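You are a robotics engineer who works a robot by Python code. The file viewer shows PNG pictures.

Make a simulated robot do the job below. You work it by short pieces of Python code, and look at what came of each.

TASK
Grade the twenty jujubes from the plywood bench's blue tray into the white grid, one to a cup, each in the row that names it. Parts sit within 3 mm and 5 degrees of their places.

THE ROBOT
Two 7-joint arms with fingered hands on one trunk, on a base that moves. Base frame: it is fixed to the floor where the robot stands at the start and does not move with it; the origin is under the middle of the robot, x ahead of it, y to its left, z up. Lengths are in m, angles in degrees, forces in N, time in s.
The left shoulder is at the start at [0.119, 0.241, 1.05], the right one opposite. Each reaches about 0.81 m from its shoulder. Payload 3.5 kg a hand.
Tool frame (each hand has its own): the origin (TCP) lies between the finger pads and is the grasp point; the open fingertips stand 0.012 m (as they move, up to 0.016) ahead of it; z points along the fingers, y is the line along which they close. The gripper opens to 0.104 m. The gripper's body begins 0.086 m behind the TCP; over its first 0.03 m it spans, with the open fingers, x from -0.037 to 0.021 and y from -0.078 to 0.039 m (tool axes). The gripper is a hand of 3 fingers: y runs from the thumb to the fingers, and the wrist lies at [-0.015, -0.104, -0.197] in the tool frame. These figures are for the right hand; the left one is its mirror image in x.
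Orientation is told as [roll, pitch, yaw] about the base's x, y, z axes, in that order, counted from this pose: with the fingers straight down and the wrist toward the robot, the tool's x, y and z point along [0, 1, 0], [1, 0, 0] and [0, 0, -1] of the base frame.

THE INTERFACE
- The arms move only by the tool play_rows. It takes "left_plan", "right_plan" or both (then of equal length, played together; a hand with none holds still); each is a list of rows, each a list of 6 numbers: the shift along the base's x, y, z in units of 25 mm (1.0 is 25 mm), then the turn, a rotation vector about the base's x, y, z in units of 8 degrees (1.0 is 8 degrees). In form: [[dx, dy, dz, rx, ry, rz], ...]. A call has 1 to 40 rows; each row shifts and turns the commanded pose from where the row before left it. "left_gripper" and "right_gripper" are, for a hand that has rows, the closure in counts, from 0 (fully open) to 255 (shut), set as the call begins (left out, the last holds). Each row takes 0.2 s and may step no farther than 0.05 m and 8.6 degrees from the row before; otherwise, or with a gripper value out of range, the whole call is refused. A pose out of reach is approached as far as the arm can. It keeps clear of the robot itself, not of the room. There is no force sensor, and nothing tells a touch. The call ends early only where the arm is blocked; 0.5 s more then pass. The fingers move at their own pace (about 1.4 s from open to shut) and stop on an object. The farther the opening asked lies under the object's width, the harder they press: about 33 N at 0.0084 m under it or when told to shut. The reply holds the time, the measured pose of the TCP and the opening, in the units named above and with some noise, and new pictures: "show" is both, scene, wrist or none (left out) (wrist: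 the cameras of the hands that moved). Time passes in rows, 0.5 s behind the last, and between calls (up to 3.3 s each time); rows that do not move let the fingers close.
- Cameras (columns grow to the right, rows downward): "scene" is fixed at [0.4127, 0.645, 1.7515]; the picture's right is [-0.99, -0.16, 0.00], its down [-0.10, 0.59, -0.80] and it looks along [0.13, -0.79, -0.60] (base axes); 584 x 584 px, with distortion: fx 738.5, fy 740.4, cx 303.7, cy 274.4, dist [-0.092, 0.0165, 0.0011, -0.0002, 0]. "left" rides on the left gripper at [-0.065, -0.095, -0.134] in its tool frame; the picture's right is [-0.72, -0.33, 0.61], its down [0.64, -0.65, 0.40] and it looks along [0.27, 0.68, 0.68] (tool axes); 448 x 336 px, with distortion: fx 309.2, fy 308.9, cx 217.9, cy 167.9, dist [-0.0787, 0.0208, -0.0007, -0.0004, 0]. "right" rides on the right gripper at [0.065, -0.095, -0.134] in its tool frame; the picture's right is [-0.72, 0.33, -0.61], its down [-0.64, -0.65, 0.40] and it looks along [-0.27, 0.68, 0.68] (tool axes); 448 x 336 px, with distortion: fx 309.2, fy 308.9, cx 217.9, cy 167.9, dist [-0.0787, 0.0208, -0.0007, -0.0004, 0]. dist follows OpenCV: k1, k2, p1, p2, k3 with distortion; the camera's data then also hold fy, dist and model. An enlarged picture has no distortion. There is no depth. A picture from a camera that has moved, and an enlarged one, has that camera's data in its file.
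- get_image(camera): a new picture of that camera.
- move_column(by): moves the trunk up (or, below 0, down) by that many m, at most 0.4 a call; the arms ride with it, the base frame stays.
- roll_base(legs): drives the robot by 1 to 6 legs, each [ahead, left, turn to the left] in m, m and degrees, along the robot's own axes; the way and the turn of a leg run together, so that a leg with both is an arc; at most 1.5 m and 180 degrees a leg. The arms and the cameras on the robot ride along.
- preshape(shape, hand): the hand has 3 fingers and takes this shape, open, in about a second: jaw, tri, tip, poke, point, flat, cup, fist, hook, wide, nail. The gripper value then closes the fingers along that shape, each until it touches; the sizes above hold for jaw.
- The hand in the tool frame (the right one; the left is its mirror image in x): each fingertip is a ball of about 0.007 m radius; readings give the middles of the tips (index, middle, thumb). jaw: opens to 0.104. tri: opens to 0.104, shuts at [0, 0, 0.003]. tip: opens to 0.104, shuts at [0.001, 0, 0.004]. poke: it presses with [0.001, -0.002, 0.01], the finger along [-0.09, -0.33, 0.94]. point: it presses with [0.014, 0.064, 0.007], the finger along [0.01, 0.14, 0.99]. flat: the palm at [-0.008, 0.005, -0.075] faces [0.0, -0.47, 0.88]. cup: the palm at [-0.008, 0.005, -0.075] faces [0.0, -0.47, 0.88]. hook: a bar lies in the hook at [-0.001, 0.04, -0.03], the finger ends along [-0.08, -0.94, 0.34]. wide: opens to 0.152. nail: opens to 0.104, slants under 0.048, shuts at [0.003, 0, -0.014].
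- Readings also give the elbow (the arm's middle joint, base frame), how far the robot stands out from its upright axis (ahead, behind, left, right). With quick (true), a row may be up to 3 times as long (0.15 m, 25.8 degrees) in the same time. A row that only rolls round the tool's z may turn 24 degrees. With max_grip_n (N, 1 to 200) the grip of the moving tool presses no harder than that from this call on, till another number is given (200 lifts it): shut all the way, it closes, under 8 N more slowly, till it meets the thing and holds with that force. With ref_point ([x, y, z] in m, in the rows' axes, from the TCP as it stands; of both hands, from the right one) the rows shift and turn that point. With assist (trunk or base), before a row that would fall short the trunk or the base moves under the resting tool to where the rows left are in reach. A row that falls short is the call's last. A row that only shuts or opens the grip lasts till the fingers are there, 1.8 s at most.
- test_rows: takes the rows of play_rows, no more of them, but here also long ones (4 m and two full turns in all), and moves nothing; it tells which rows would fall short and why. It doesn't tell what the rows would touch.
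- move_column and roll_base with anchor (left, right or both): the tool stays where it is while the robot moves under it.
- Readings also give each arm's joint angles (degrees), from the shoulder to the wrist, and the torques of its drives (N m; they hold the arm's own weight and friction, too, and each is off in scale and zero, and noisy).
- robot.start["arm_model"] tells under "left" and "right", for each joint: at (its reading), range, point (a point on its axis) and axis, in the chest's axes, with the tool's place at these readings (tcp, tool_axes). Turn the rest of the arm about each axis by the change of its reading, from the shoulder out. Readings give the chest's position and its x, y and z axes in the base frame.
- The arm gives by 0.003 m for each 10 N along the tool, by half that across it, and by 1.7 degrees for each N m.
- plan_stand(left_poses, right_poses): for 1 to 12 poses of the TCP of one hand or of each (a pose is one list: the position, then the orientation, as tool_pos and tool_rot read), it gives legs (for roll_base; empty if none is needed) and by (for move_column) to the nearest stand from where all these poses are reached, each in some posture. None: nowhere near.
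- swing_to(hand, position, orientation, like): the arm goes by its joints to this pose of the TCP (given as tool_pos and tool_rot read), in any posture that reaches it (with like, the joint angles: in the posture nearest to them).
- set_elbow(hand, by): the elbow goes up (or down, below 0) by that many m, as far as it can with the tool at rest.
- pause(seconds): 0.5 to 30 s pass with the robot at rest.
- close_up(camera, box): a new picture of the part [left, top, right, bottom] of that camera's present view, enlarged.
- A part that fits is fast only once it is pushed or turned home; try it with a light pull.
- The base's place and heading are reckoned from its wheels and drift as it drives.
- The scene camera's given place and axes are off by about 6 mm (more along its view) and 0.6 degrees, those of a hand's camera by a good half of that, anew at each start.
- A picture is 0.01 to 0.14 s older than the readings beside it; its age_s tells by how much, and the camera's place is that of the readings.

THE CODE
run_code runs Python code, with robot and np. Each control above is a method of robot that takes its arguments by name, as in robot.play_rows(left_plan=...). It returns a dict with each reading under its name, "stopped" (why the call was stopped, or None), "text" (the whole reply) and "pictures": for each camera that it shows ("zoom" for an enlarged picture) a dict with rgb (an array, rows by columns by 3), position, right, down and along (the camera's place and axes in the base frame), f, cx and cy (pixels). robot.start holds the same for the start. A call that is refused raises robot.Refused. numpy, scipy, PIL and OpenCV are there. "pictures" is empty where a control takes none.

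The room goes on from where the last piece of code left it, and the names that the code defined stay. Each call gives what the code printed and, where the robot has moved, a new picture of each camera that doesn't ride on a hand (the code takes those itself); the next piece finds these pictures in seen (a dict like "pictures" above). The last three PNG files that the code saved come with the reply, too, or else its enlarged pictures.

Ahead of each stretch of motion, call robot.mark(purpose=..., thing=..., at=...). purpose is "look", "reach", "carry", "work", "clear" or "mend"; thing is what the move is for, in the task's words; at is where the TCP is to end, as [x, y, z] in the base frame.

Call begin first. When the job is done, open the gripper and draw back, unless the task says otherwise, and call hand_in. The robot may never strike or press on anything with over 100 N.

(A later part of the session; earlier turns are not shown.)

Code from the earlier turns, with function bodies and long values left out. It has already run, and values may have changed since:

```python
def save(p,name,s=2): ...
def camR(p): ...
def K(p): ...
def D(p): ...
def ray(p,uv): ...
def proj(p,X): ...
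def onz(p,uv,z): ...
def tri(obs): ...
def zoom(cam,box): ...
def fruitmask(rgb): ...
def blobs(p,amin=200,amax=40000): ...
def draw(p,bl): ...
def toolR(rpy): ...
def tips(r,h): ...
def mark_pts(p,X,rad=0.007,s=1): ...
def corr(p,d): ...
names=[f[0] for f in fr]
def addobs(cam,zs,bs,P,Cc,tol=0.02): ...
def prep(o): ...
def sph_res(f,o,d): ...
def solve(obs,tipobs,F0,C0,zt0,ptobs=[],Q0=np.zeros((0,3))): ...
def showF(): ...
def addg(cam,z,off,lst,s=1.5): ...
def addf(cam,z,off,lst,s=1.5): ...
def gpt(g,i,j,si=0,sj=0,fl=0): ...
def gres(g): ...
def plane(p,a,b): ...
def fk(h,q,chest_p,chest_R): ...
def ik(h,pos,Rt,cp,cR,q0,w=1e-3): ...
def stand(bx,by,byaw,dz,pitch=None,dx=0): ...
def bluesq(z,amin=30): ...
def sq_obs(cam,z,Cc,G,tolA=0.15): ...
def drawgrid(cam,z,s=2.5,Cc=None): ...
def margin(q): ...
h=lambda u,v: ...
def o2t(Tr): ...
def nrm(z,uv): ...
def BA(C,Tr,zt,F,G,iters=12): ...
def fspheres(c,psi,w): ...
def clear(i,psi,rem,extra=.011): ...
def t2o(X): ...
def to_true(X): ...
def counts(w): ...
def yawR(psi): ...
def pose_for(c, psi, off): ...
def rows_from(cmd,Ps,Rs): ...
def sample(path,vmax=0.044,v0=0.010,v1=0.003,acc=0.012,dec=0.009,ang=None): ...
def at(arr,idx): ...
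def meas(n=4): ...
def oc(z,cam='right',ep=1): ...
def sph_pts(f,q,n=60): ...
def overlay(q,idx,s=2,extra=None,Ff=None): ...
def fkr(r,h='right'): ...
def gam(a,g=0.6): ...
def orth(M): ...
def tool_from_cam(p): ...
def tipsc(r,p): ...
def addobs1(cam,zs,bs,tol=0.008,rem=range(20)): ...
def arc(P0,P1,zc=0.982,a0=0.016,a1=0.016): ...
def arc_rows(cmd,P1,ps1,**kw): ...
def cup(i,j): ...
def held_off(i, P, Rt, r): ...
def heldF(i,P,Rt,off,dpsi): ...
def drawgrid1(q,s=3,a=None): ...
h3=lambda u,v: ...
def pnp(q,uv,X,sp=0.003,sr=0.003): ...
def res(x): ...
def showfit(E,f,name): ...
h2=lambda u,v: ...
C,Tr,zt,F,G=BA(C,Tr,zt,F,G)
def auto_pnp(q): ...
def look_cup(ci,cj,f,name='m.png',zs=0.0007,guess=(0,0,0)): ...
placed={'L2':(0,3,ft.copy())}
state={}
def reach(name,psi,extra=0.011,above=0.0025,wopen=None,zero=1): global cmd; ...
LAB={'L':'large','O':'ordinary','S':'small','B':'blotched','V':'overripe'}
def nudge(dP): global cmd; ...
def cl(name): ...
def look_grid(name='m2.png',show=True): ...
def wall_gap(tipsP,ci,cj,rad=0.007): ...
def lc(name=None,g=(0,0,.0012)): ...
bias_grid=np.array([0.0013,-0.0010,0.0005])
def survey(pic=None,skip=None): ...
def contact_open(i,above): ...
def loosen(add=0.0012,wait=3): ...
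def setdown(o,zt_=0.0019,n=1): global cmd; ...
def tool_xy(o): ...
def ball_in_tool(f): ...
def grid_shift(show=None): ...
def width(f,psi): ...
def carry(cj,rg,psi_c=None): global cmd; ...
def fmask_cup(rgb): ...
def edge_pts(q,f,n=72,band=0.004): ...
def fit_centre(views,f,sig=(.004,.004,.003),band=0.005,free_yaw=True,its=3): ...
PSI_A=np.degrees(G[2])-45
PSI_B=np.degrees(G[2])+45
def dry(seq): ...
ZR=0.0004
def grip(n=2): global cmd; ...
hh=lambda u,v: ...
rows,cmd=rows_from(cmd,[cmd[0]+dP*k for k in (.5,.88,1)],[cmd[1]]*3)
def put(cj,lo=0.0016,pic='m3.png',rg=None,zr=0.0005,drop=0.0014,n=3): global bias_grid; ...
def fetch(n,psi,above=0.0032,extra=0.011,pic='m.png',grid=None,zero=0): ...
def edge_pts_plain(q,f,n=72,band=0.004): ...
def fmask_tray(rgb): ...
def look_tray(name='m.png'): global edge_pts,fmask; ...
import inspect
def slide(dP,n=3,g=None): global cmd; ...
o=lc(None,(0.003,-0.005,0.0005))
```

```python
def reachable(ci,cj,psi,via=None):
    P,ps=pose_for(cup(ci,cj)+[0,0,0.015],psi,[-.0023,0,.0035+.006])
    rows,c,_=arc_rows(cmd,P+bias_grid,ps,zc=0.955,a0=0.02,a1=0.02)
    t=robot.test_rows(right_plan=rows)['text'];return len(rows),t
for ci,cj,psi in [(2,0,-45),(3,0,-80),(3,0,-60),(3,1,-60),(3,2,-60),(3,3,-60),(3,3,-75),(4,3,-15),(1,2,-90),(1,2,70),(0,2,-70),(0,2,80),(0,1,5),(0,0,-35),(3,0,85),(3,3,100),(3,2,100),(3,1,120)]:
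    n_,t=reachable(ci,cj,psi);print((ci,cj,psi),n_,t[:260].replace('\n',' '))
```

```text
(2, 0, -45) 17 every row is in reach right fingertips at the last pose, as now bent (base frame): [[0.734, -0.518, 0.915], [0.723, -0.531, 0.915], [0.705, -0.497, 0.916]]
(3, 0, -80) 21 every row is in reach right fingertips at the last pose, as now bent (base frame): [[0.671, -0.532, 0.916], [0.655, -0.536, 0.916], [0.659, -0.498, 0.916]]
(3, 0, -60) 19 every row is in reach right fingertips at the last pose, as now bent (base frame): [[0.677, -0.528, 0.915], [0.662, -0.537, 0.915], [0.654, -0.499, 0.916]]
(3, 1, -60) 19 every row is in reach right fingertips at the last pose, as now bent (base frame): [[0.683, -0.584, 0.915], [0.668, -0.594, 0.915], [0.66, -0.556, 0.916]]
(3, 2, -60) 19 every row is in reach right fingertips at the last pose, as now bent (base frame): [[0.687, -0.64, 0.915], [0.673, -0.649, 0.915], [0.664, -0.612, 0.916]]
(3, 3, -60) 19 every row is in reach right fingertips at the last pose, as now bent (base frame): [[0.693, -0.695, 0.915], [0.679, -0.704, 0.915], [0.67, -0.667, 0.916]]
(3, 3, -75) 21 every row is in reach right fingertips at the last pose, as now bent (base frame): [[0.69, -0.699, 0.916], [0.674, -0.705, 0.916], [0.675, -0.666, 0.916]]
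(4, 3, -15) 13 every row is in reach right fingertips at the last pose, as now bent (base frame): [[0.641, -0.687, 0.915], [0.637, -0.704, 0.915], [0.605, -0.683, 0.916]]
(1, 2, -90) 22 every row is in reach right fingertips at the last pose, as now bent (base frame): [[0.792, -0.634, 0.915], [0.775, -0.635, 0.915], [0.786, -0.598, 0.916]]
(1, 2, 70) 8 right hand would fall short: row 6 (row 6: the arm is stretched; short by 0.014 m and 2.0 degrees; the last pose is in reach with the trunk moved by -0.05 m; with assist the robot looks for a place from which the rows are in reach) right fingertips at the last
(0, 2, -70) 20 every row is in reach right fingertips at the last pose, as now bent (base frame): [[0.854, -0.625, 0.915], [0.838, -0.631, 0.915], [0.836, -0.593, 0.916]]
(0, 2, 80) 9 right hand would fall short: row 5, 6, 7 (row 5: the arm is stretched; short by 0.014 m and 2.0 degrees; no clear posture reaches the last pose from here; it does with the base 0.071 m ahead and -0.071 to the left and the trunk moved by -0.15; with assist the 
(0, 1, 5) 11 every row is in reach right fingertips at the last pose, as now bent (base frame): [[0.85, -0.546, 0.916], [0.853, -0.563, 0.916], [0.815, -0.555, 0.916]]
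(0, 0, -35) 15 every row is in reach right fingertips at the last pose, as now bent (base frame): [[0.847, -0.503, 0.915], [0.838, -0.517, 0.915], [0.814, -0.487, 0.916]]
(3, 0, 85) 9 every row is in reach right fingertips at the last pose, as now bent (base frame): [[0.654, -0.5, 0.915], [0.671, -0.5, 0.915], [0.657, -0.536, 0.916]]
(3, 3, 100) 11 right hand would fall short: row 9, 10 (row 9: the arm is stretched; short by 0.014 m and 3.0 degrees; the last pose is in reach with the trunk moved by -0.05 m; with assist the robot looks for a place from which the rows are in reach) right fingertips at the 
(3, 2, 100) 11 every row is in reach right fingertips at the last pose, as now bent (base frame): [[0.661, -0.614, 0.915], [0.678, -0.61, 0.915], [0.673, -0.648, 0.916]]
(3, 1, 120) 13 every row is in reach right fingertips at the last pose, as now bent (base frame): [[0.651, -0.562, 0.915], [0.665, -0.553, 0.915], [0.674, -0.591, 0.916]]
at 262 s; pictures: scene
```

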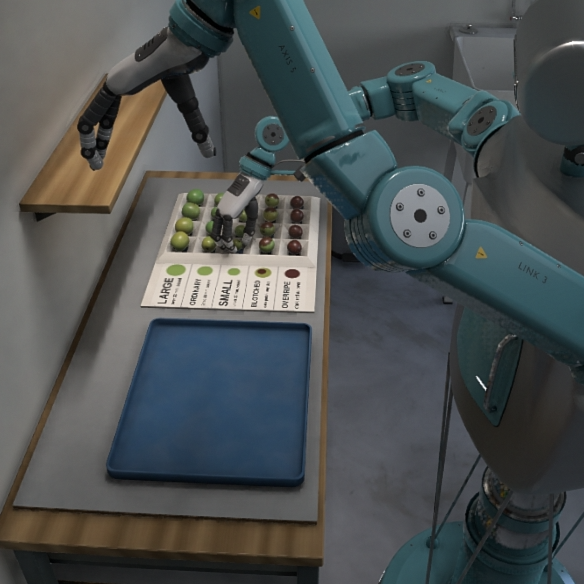

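```python
OFF={'S2':(4.7,-5.2),'B2':(-.6,-4.7),'B1':(2.6,-4.0),'B4':(.8,-4.8),'B3':(1.1,-4.2),'V1':(3.2,-.6),'O1':(-1.7,-4.7),'L1':(.1,-3.6),'L3':(3.6,.4),'L4':(3.7,-2.5)}
CAGE=np.array([-0.0021,-0.0004])
bias_m=np.array([0.,0.,0.0005])
def in_tool(pts,Zh=None,verbose=False):
    # true points -> tool frame, by way of the hand camera registered on the cup floors
    Zh=Zh or zoom('right',[40,140,290,330]);d,n,e=auto_pnp(oc(Zh))
    if d is None: d=np.zeros(6)
    qc=corr(oc(Zh),d);q=corr(Zh,C['right']);P,Rt=tool_from_cam(Zh)
    out=[Rt.T@(np.asarray(q['position'])+camR(q).T@(camR(qc)@(p-np.asarray(qc['position'])))-P) for p in pts]
    if verbose: print('pnp',np.round(d[:3]*1000,1),n,round(e,2))
    return np.array(out)
def hop(name,psi,above,play=0.0075,zc=0.945,a0=0.012,a1=0.012,lead=0.0005):
    global cmd
    ci,cj,f=placed[name];i=names.index(name)
    ball=cup(ci,cj)+[OFF[name][0]/1000,OFF[name][1]/1000,f[5]+ZR]
    w=contact_open(i,above)+play-0.0007
    P,ps=pose_for(ball,psi,[CAGE[0],CAGE[1]-lead,0.0035+above])
    rows,c,Ps=arc_rows(cmd,P+bias_m,ps,zc=zc,a0=a0,a1=a1)
    tx=robot.test_rows(right_plan=rows)['text'];assert 'every row is in reach' in tx,tx
    robot.mark(purpose='mend',thing=LAB[name[0]]+' jujube that rolled off the middle of its cup',at=[float(x) for x in P])
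    r=robot.play_rows(right_plan=rows,right_gripper=counts(w),show='wrist');cmd=c
    state.update(name=name,i=i,psi=psi,r=r,cup=(ci,cj),f=f,above=above,w=w)
    print('hop',name,'rows',len(rows),r['stopped'],'open',round(w,4),r['right_grip_width'],'read-cmd',np.round((np.array(r['right_tool_pos'])-c[0])*1000,1),r['right_joint angles'],'elbow',r.get('right_elbow'),r['right_fingertips'])
    return r
def see(pic='m3.png',guess=None):
    n=state['name'];ci,cj=state['cup'];f=state['f']
    g=np.r_[np.array(OFF[n] if guess is None else guess)/1000,ZR]
    o=look_cup(ci,cj,f,name=pic,zs=0.0002,guess=g)
    mid=cup(ci,cj)+[0,0,f[5]+ZR]
    T=in_tool([mid,mid+[o[0],o[1],0]])
    state.update(mid=T[0],ball=T[1],o=o)
    print('cup middle in tool',np.round(T[0]*1000,1),'ball in tool',np.round(T[1]*1000,1));return o
r=hop('S2',-45,0.009,zc=0.94);o=see()
```

```text
hop S2 rows 16 None open 0.0228 0.0215 read-cmd [-0.  -1.3  2.5] [53.0, 69.7, -59.8, 105.8, 37.0, -86.8, 96.7] elbow [0.439, -0.6424, 1.1568] [[0.0068, 0.018, 0.0036], [-0.0104, 0.018, 0.0041], [0.0005, -0.0185, 0.0032]]
offset mm [ 5.1 -4.3  0.4] pnp [-0.4 -1.2 -0.3] 23 0.16 [54, 48]
cup middle in tool [-0.7 -7.5 14.5] ball in tool [-0.2 -0.8 14.5]
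at 266 s; pictures: scene, m3.png
```

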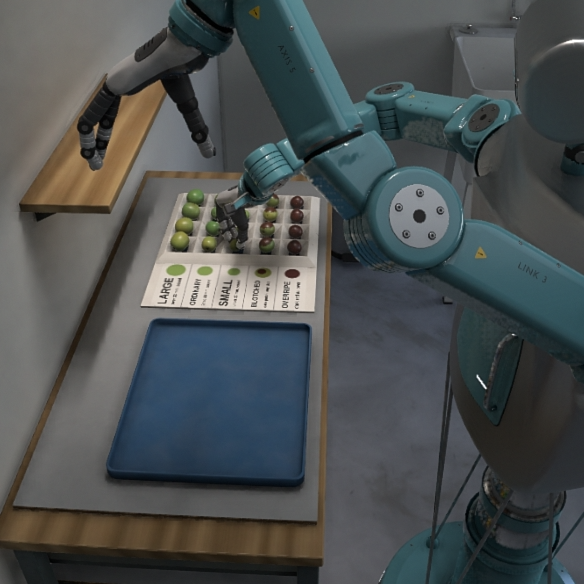

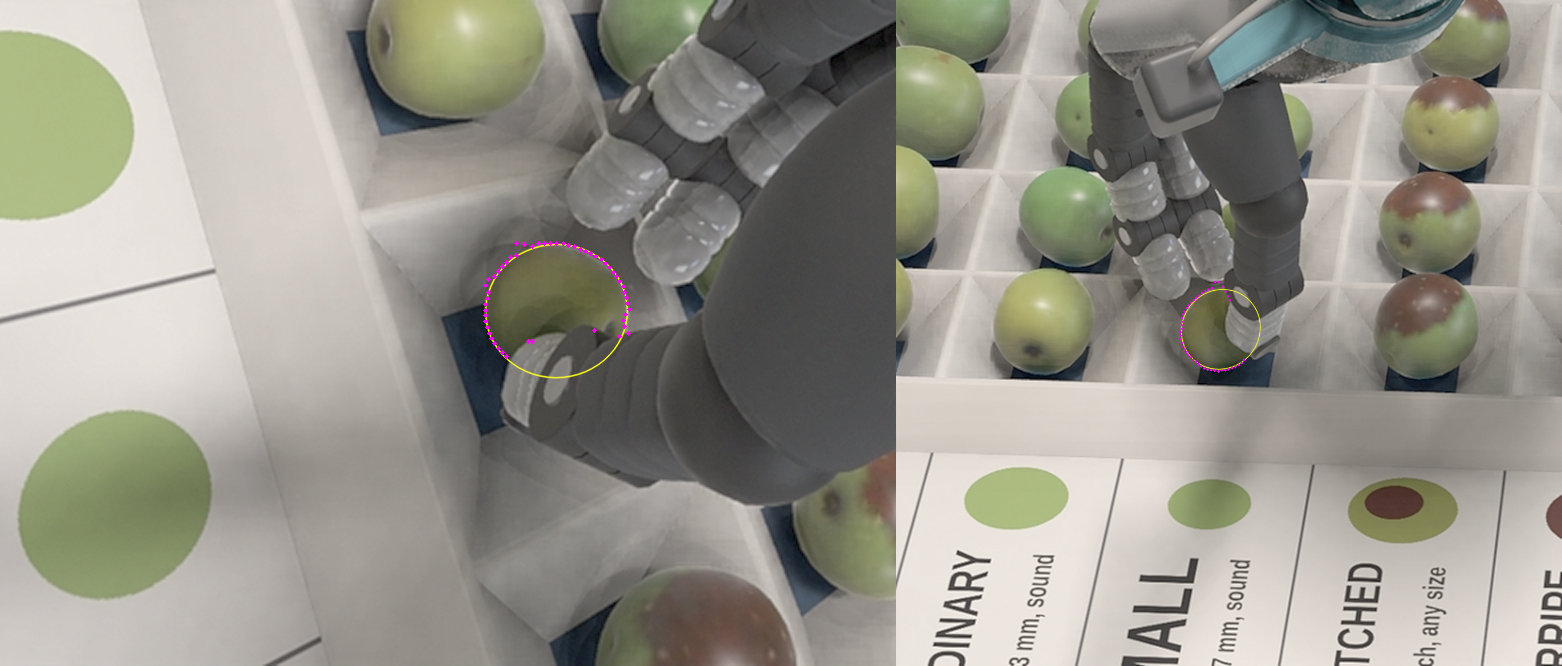

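```python
def ease(above,more=0.0005,w=None,n1=2,n2=5,f1=0.4,wait=1):
    global cmd
    dt=state['mid']-np.array([CAGE[0],CAGE[1]+more,0.0035+above]);dP=cmd[1]@dt
    s=np.r_[np.arange(1,n1+1)/n1*f1,f1+(1-f1)*np.arange(1,n2+1)/n2,[1.]*wait]
    lat=cmd[1]@(dt*[1,0,0]);sl=np.minimum(1,s/f1)
    rows,cmd=rows_from(cmd,[cmd[0]+(dP-lat)*x+lat*y for x,y in zip(s,sl)],[cmd[1]]*len(s))
    robot.mark(purpose='mend',thing=LAB[state['name'][0]]+' jujube to the middle of its cup',at=[float(x) for x in cmd[0]])
    kw={} if w is None else dict(right_gripper=counts(w))
    r=robot.play_rows(right_plan=rows,**kw);print('ease',np.round(dt*1000,1),'read-cmd',np.round((np.array(r['right_tool_pos'])-cmd[0])*1000,1),r['stopped'],r['right_grip_width'],r['right_fingertips']);return r
r=ease(0.0052,more=0.0006,n2=6);o=see(guess=(0,0))
```

```text
ease [ 1.4 -7.7  5.8] read-cmd [0.2 0.3 5.1] None 0.0211 [[0.0068, 0.018, 0.0036], [-0.0104, 0.018, 0.0041], [0.0005, -0.0185, 0.0032]]
offset mm [2.8 0.1 0.3] pnp [ 0.2 -0.7  1.1] 20 0.22 [61, 45]
cup middle in tool [-3.  -1.1 10.5] ball in tool [-0.9  0.9 10.5]
at 267 s; pictures: scene, m3.png
```

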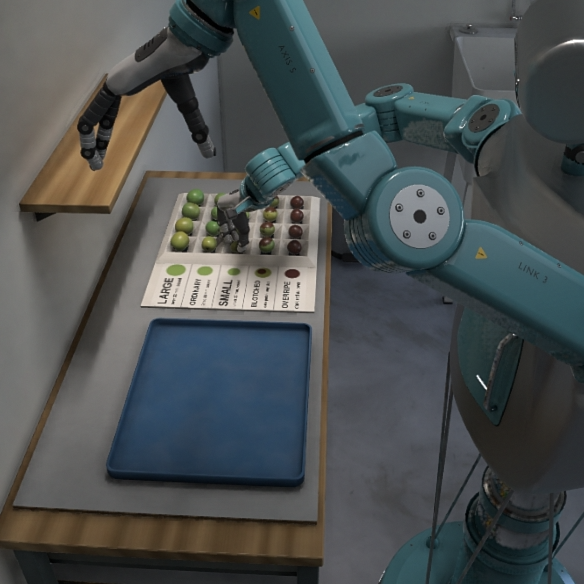

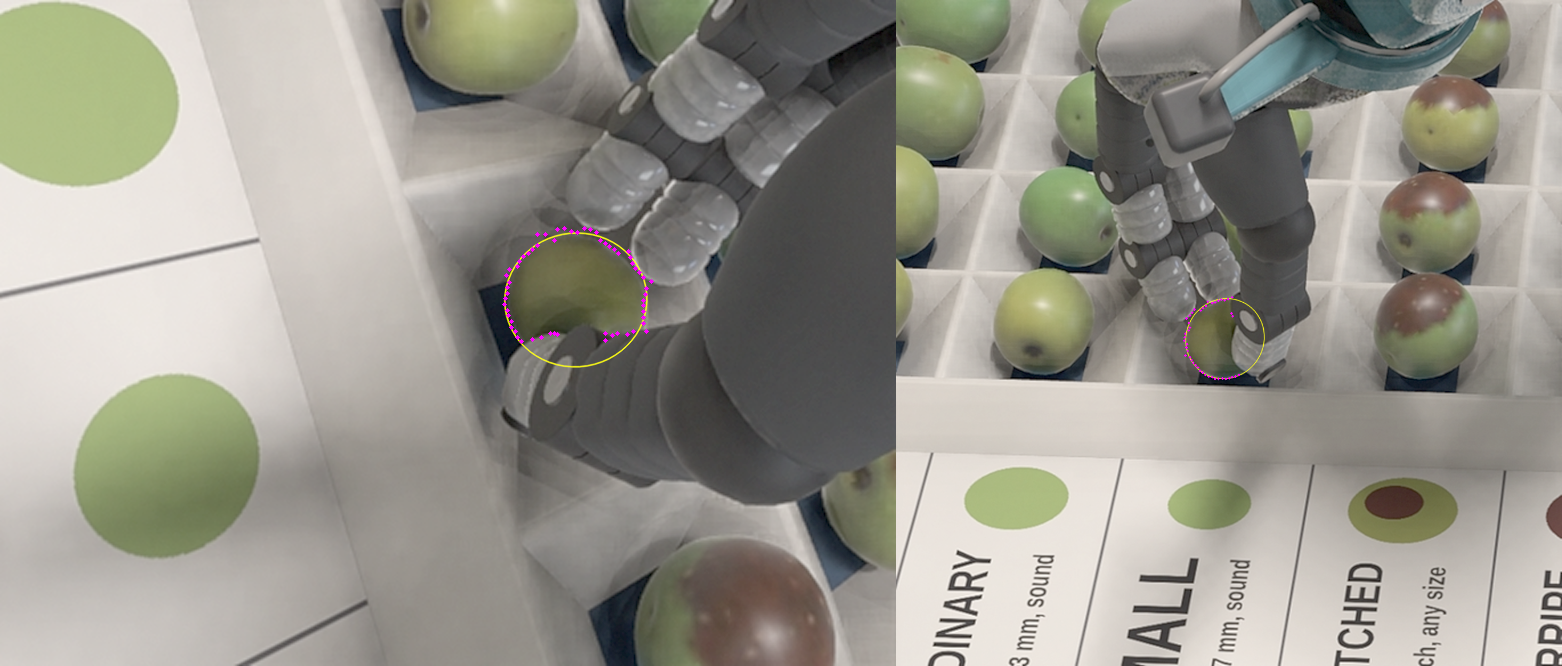

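```python
o=see(guess=(2,0))
```

```text
offset mm [2.9 0.2 0.3] pnp [ 0.1 -0.7  1.1] 20 0.26 [63, 46]
cup middle in tool [-3.  -1.1 10.5] ball in tool [-0.8  0.9 10.5]
at 267 s; pictures: m3.png
```

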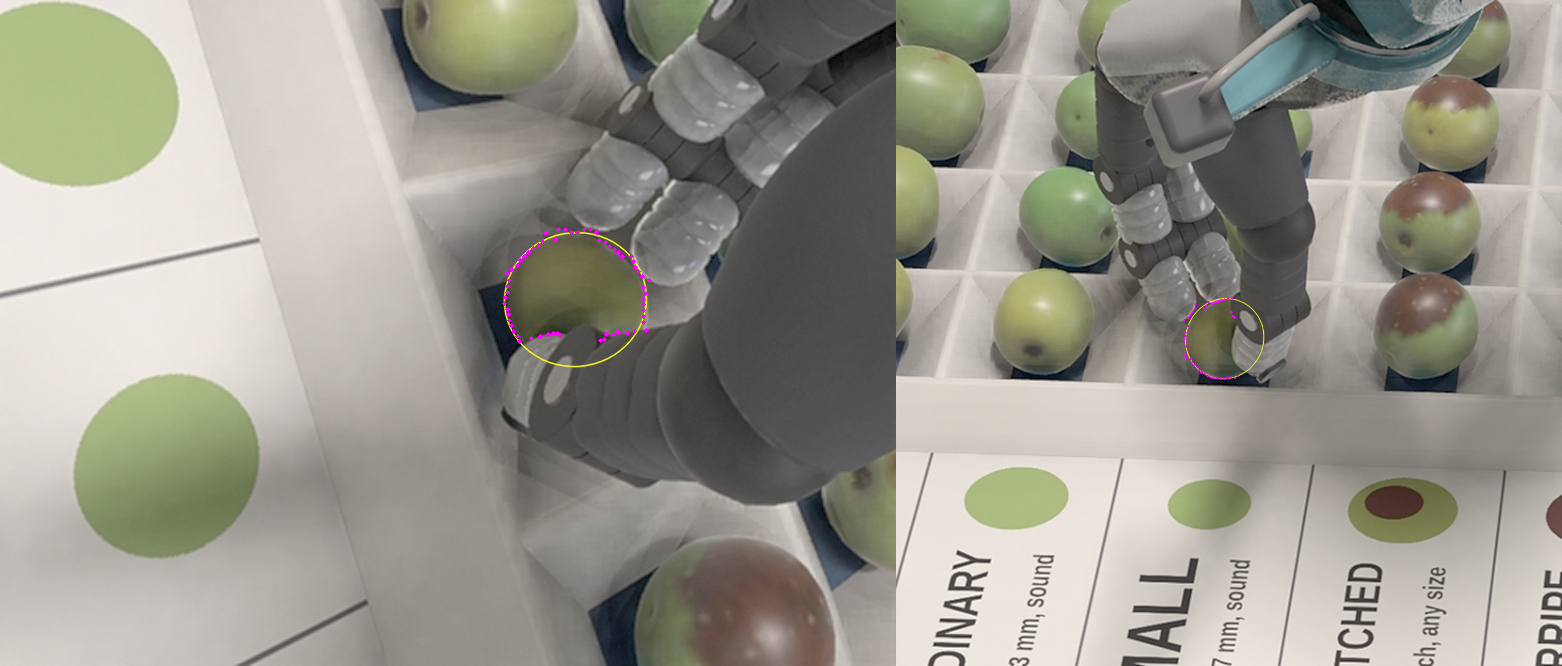

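```python
r=slide(cmd[1]@np.array([-.0019,-.0013,0]),3);o=see(guess=(1,0))
```

```text
read-cmd [1.9 1.  4.7] None 0.0215
offset mm [2.5 0.1 0.3] pnp [-0.6 -0.3  1.1] 20 0.2 [65, 46]
cup middle in tool [-3.2  0.1  9.7] ball in tool [-1.4  1.9  9.7]
at 268 s; pictures: scene, m3.png
```

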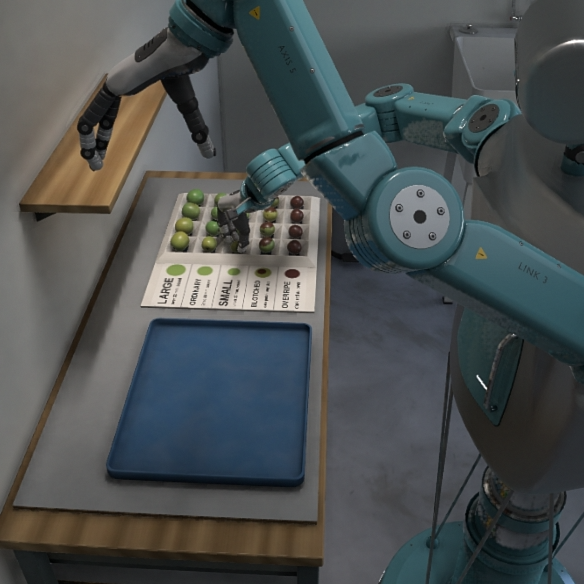

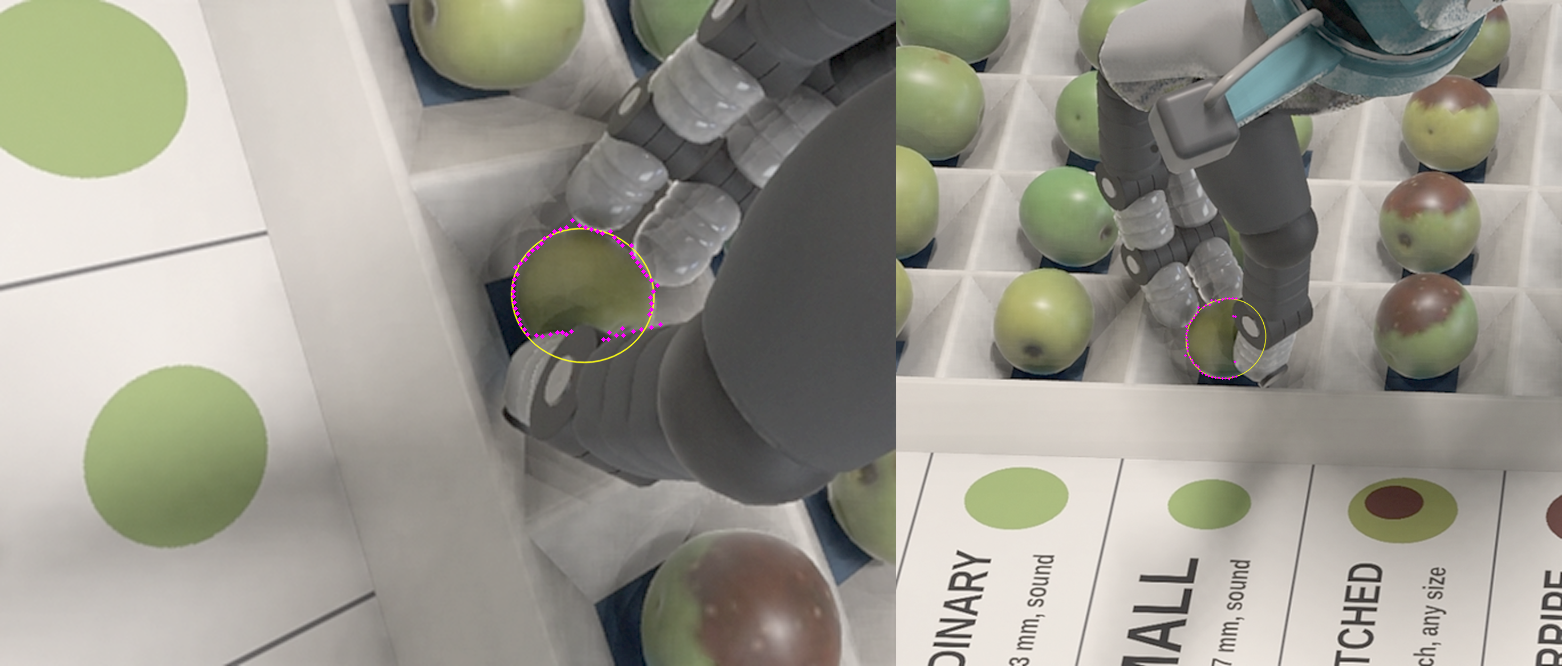

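```python
r=slide(cmd[1]@np.array([-.0012,-.0009,0]),3);o=see(guess=(1,0))
```

```text
read-cmd [ 0.8 -0.   2. ] None 0.0236
offset mm [ 0.9 -0.4  0.3] pnp [-1.2  0.5  0.5] 20 0.23 [66, 46]
cup middle in tool [-1.5  2.  10. ] ball in tool [-1.2  2.9 10. ]
at 271 s; pictures: scene, m3.png
```

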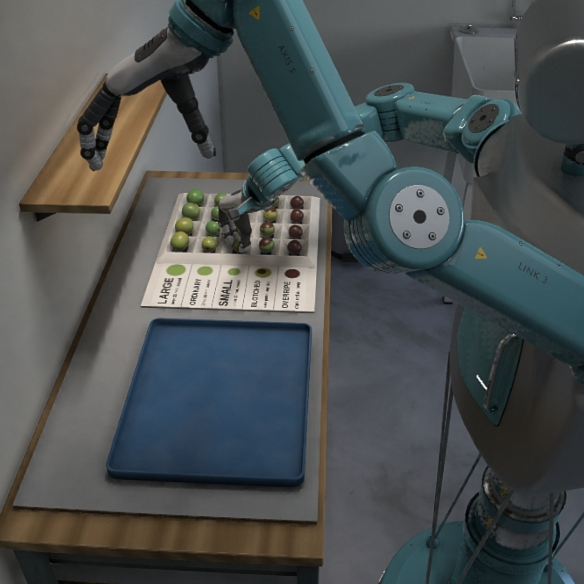

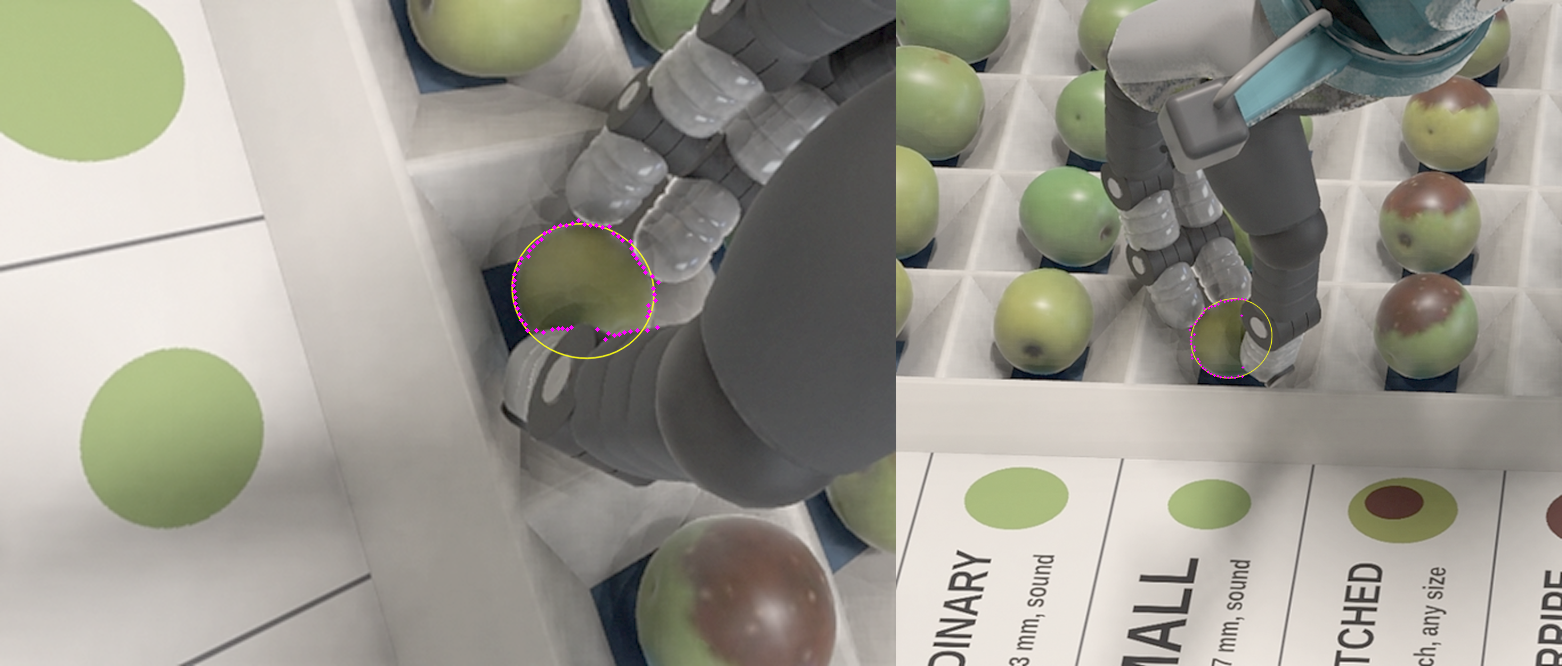

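```python
src=inspect.getsource(hop).replace("lead=0.0005):","lead=0.0005,zero=1):").replace("    tx=robot","    rows=[[0.]*6]*zero+rows\n    tx=robot")
exec(src)
bias_m=np.array([0.0003,0.0005,-0.0005])
r=hop('B2',-80,0.006,zc=0.947);o=see();g_=look_grid('m2.png')
```

```text
hop B2 rows 10 None open 0.0333 0.0338 read-cmd [-0.  -0.8  2.1] [52.0, 65.9, -58.0, 108.5, 43.5, -111.7, 128.9] elbow [0.4447, -0.6323, 1.1457] [[0.0055, 0.0243, 0.0034], [-0.0109, 0.0242, 0.0044], [-0.0004, -0.026, 0.0025]]
offset mm [-0.3 -4.4  0.6] pnp [-1.4  0.3 -0.1] 15 0.06 [53, 24]
cup middle in tool [-1.1 -5.6 10.2] ball in tool [-2.2 -1.3 10.2]
L2 (0, 3) [-0.6 -2.9] |2.9| 56; L1 (0, 2) [ 0.1 -3.8] |3.8| 46; L3 (0, 1) [3.6 0.7] |3.6| 43; L4 (0, 0) [ 3.7 -2.7] |4.6| 57; B3 (3, 3) [0. 0.] |0.0| 0; B4 (3, 2) [0. 0.] |0.0| 0; B1 (3, 1) [0. 0.] |0.0| 0; O4 (1, 3) [-1.7 -2.7] |3.2| 32; O1 (1, 2) [-1.8 -5. ] |5.3| 46; O2 (1, 1) [ 0.9 -2.3] |2.4| 54; O3 (1, 0) [ 0.8 -1. ] |1.3| 60; B2 (3, 0) [-0.9 -5.5] |5.6| 23; V1 (4, 3) [ 3.  -0.8] |3.1| 60; V2 (4, 2) [ 0.7 -2.6] |2.7| 53; V3 (4, 1) [ 0.3 -0.5] |0.6| 56; V4 (4, 0) [-0.4 -1. ] |1.1| 63; S1 (2, 3) [0. 0.] |0.0| 0; S3 (2, 2) [-0.3 -3.1] |3.1| 72; S4 (2, 1) [ 0.3 -1.7] |1.7| 72; S2 (2, 0) [-5.7 -0.9] |5.8| 72;
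at 274 s; pictures: scene, m3.png, m2.png
```

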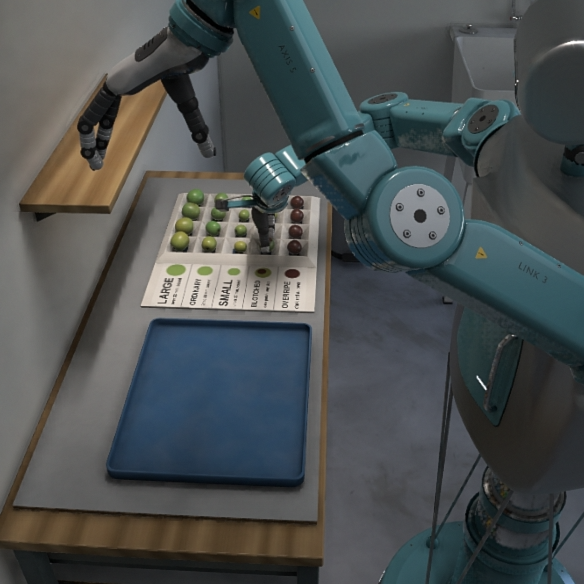

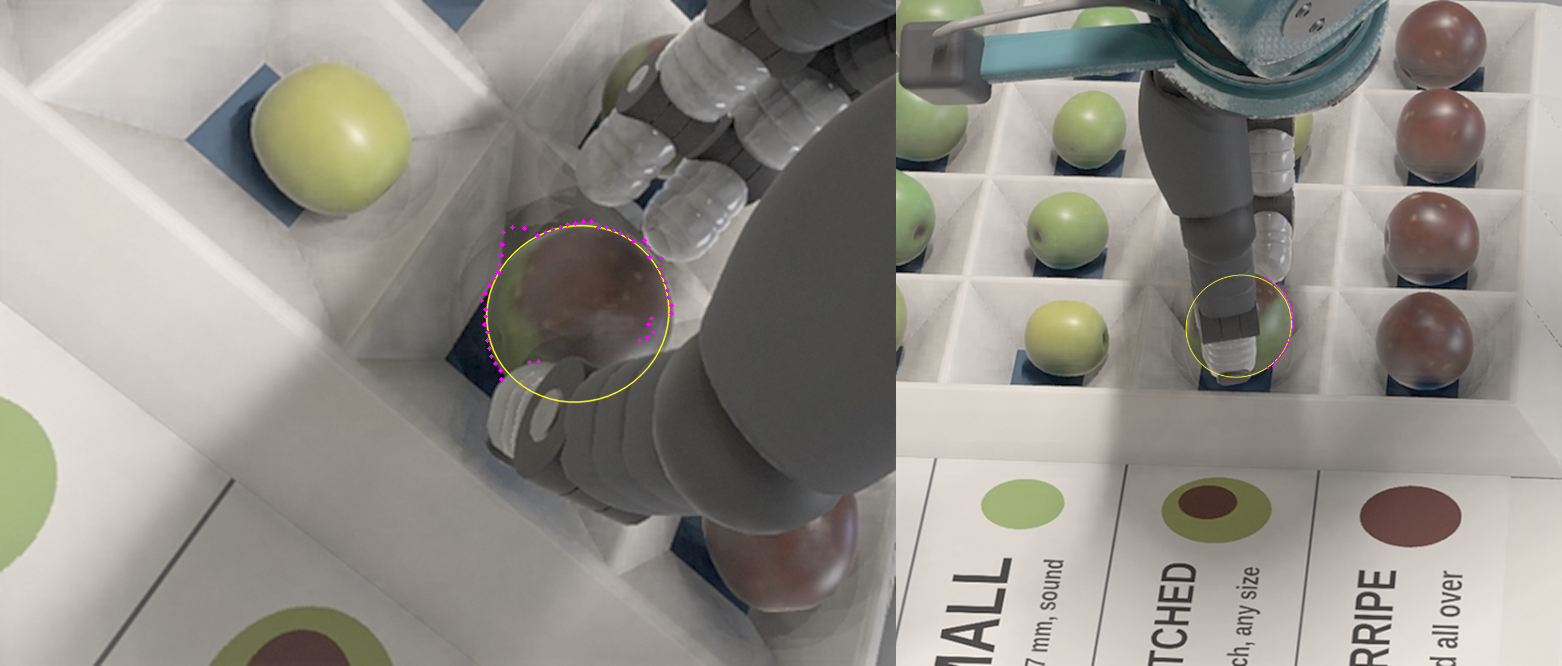

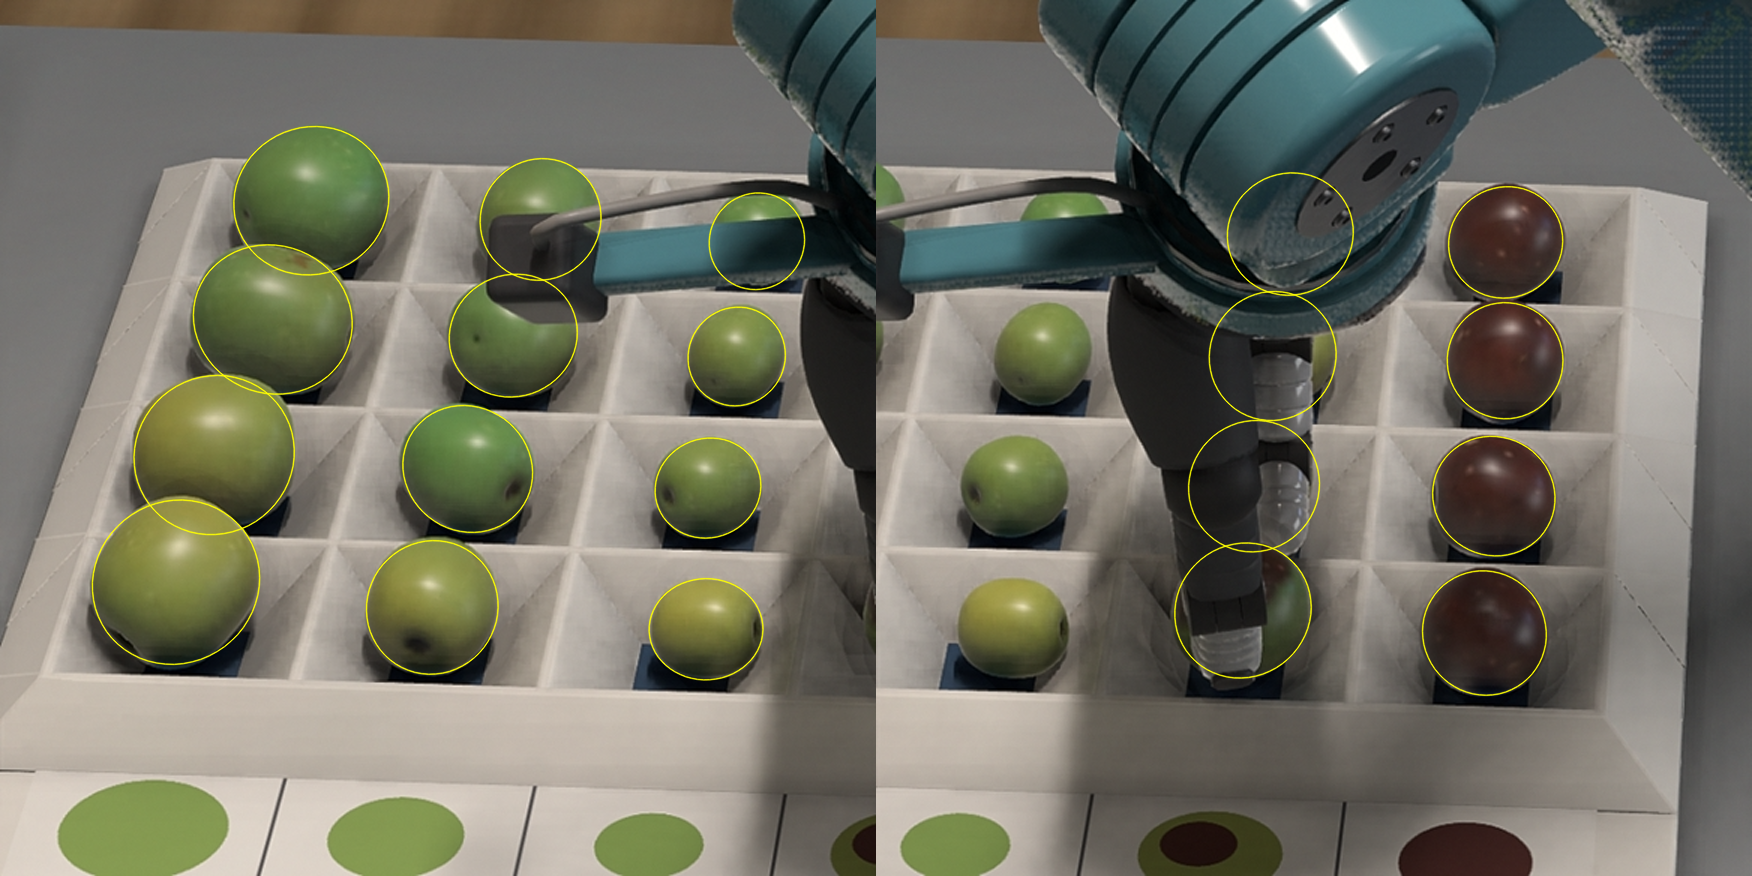

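```python
P0,ps0=pose_for(cup(2,0)+[0,0,.012],-45,[-.0015,.002,.010])
P1,ps1=pose_for(cup(3,0)+[0,-.0047,.0154],-80,[-.002,-.001,.0095])
rows,c,Ps=arc_rows((P0,yawR(ps0)),P1,ps1,zc=0.947,a0=.012,a1=.012)
print(np.round((Ps-P0)*1000,1));print(np.round(np.array(rows)[:,5]*8,1))
try: print(grid_shift())
except Exception as e: print(e)
g_=look_grid(show=False)
```

```text
[[  0.    0.   10.9]
 [ -6.1  -1.6  28.5]
 [-17.9  -4.6  32. ]
 [-29.7  -7.6  32.2]
 [-41.5 -10.6  31.2]
 [-52.6 -13.5  22.4]
 [-53.4 -13.6   8.3]
 [-53.4 -13.6   2.9]]
[ 0.  -4.  -7.7 -7.7 -7.7 -7.3 -0.5  0. ]
grid moved mm [ 0.14 -0.08] deg 0.01 n 24 med 0.04
[ 0.0001 -0.0001  0.0001]
L2 (0, 3) [-0.6 -2.9] |3.0| 56; L1 (0, 2) [ 0.1 -3.7] |3.7| 46; L3 (0, 1) [3.6 0.2] |3.6| 44; L4 (0, 0) [ 3.7 -2.8] |4.6| 58; B3 (3, 3) [0. 0.] |0.0| 0; B4 (3, 2) [0. 0.] |0.0| 0; B1 (3, 1) [0. 0.] |0.0| 0; O4 (1, 3) [-1.6 -2.6] |3.1| 33; O1 (1, 2) [-1.7 -5. ] |5.2| 44; O2 (1, 1) [ 0.9 -2.3] |2.5| 54; O3 (1, 0) [ 0.8 -1. ] |1.3| 60; B2 (3, 0) [-1.1 -6. ] |6.1| 23; V1 (4, 3) [ 3.1 -0.7] |3.2| 60; V2 (4, 2) [ 0.7 -2.6] |2.7| 53; V3 (4, 1) [ 0.3 -0.6] |0.7| 57; V4 (4, 0) [-0.4 -0.8] |0.9| 62; S1 (2, 3) [0. 0.] |0.0| 0; S3 (2, 2) [-0.3 -3.1] |3.1| 72; S4 (2, 1) [ 0.3 -1.7] |1.7| 72; S2 (2, 0) [-5.7 -0.8] |5.8| 72;
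at 274 s; pictures: 619_zoom.png, 620_zoom.png, 621_zoom.png
```

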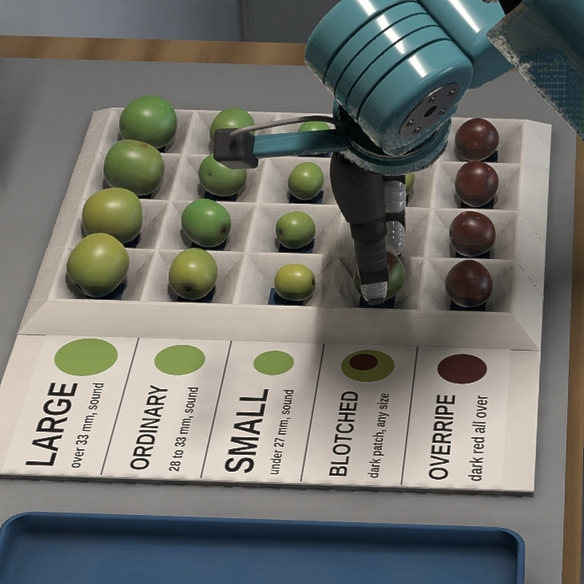

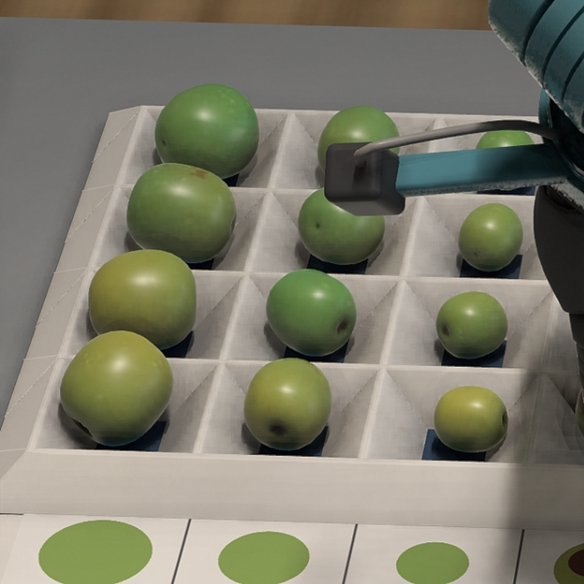

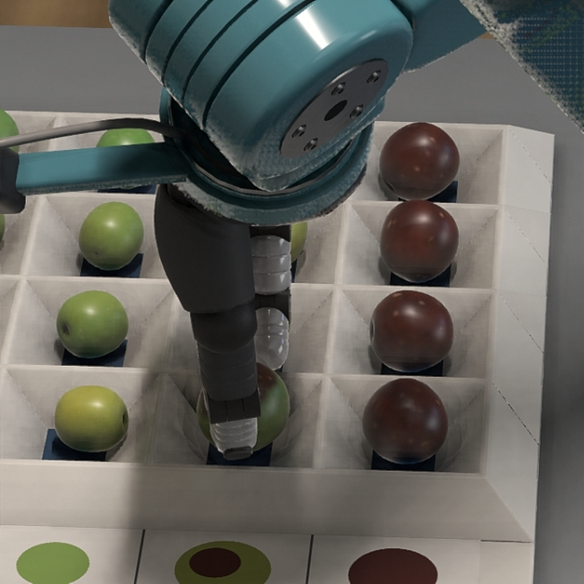

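```python
REF=[zoom('scene',[160,175,260,275]),zoom('scene',[225,175,325,275])]
def vdepth(i,ab): return np.sqrt((F[i,5]+.007)**2-ab**2-.0085**2)
def roll_in(short=0.0003,dw=0.005,slack=0.0012,beta=35,step=0.001,wait=1,pre=0.0006):
    global cmd
    i=state['i'];w=state['w']-dw;yf=w/2+.0072
    b,m=state['ball'],state['mid'];ab=b[2]-0.0035
    u0=max(0.,yf-vdepth(i,ab)-b[1]-pre);tb=np.tan(np.radians(beta))
    us=np.arange(0,.012,.0001);yb=yf-u0-us-vdepth(i,ab+us*tb);u=us[np.argmax(yb<=m[1]+short)]
    lat=np.clip(0.5*(m[0]+b[0])+0.25*(m[0]-b[0])-CAGE[0],-.003,.003)
    n=max(2,int(round(u/step)));n0=2 if u0>0.0025 else 1
    pts=[np.array([lat,-u0,-slack])*k/n0 for k in range(1,n0+1)]+[np.array([lat,-u0-u*k/n,-slack-u*tb*k/n]) for k in range(1,n+1)];pts+=[pts[-1]]*wait
    rows,cmd=rows_from(cmd,[cmd[0]+cmd[1]@p for p in pts],[cmd[1]]*len(pts))
    robot.mark(purpose='mend',thing=LAB[state['name'][0]]+' jujube to the middle of its cup',at=[float(x) for x in cmd[0]])
    kw=dict(right_gripper=counts(w)) if dw else {}
    r=robot.play_rows(right_plan=rows,**kw);state['w']=w
    print('roll_in',np.round(pts[-1]*1000,1),'u0',round(u0*1000,1),'rows',len(rows),'expect middle at',np.round((m-pts[-1])*1000,1),r['stopped'],r['right_grip_width'],r['right_fingertips']);return r
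r=roll_in();o=see(guess=(0,-1))
```

```text
roll_in [  0.7 -10.1  -6.2] u0 2.9 rows 10 expect middle at [-1.8  4.6 16.5] None 0.0278 [[0.0059, 0.0212, 0.0041], [-0.0111, 0.0208, 0.0041], [0.0, -0.0217, 0.0031]]
offset mm [-2.3  0.5  0.5] pnp [-0.5  1.2  0.7] 11 0.22 [56, 21]
cup middle in tool [-0.2  3.9 14.6] ball in tool [-2.3  3.  14.6]
at 276 s; pictures: scene, m3.png
```

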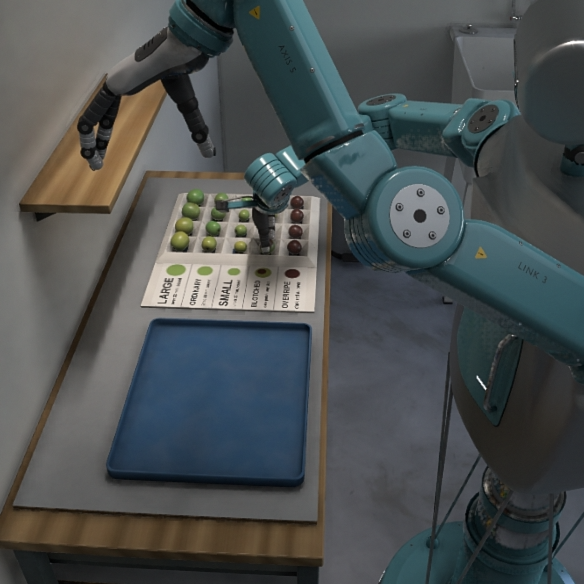

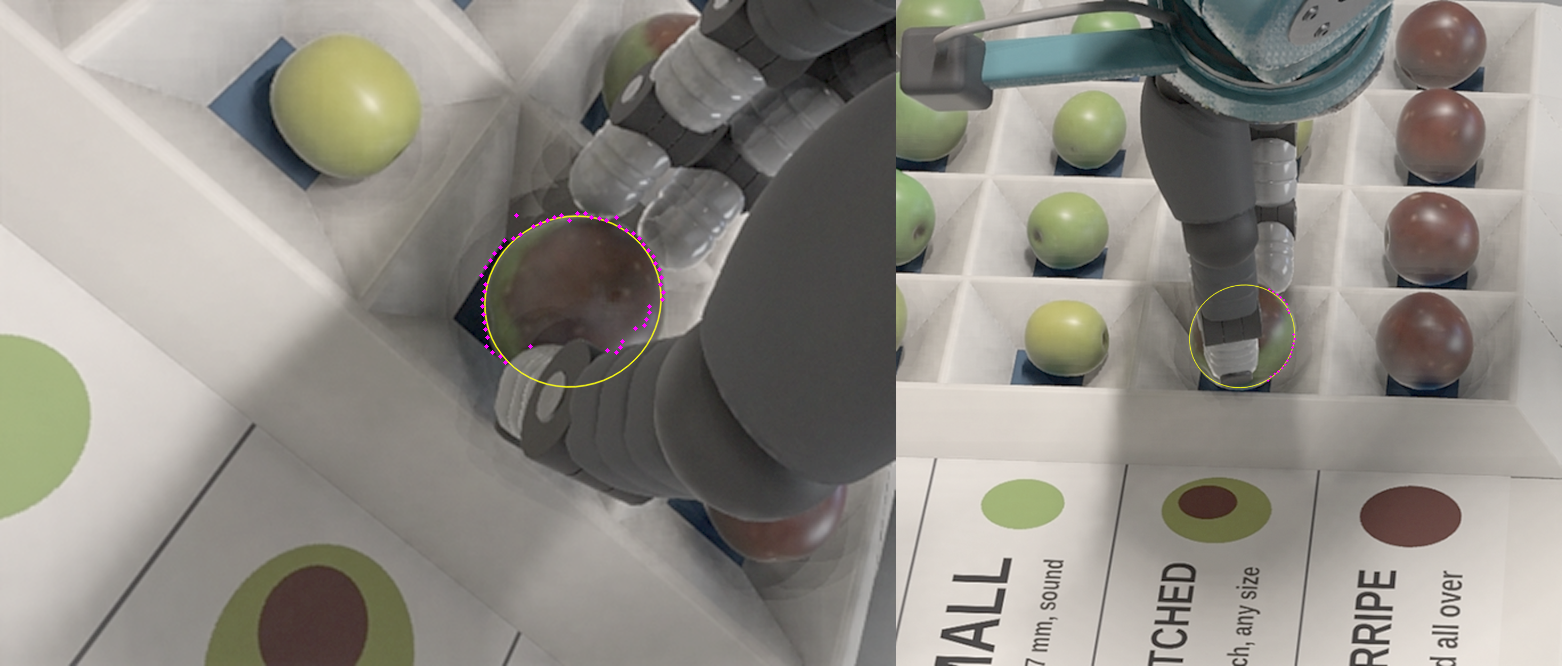

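```python
o=see(None,guess=(-2,0))
assert np.hypot(*o[:2])<0.0028
r=hop('B1',-62,0.006,zc=0.945,zero=0,a0=0.008);o=see();g_=look_grid('m2.png')
```

```text
offset mm [-2.2  0.4  0.4] pnp [-0.5  1.2  0.6] 12 0.18 [57, 20]
cup middle in tool [-0.2  4.  14.7] ball in tool [-2.3  3.2 14.7]
hop B1 rows 6 None open 0.0333 0.0329 read-cmd [ 1.4 -3.4  2.7] [46.9, 79.3, -58.0, 111.0, 41.1, -90.6, 112.0] elbow [0.4017, -0.6696, 1.1824] [[0.0068, 0.0229, 0.0035], [-0.0105, 0.0233, 0.0035], [-0.0002, -0.0244, 0.0027]]
offset mm [ 3.2 -3.3  0.5] pnp [-1.1 -0.  -0.1] 14 0.17 [53, 26]
cup middle in tool [-2.1 -7.5 10.2] ball in tool [-0.8 -3.1 10.2]
L2 (0, 3) [-0.7 -2.8] |2.9| 56; L1 (0, 2) [ 0.1 -3.7] |3.7| 46; L3 (0, 1) [3.6 0.4] |3.6| 43; L4 (0, 0) [ 3.6 -2.4] |4.3| 57; B3 (3, 3) [ 0.8 -2.3] |2.4| 22; B4 (3, 2) [0. 0.] |0.0| 0; B1 (3, 1) [ 3.4 -4. ] |5.3| 28; O4 (1, 3) [-1.5 -2. ] |2.5| 58; O1 (1, 2) [-1.7 -4.7] |5.0| 49; O2 (1, 1) [ 0.9 -2.4] |2.5| 54; O3 (1, 0) [ 0.9 -1.1] |1.4| 61; B2 (3, 0) [-2.6  0.5] |2.6| 67; V1 (4, 3) [ 3.1 -0.7] |3.2| 60; V2 (4, 2) [ 0.7 -2.7] |2.8| 53; V3 (4, 1) [ 0.4 -0.5] |0.6| 58; V4 (4, 0) [-0.4 -0.8] |0.9| 66; S1 (2, 3) [-0.6  0.5] |0.8| 64; S3 (2, 2) [-0.3 -2.9] |2.9| 66; S4 (2, 1) [ 0.3 -1.7] |1.7| 72; S2 (2, 0) [-5.7 -1. ] |5.7| 72;
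at 278 s; pictures: scene, m3.png, m2.png
```

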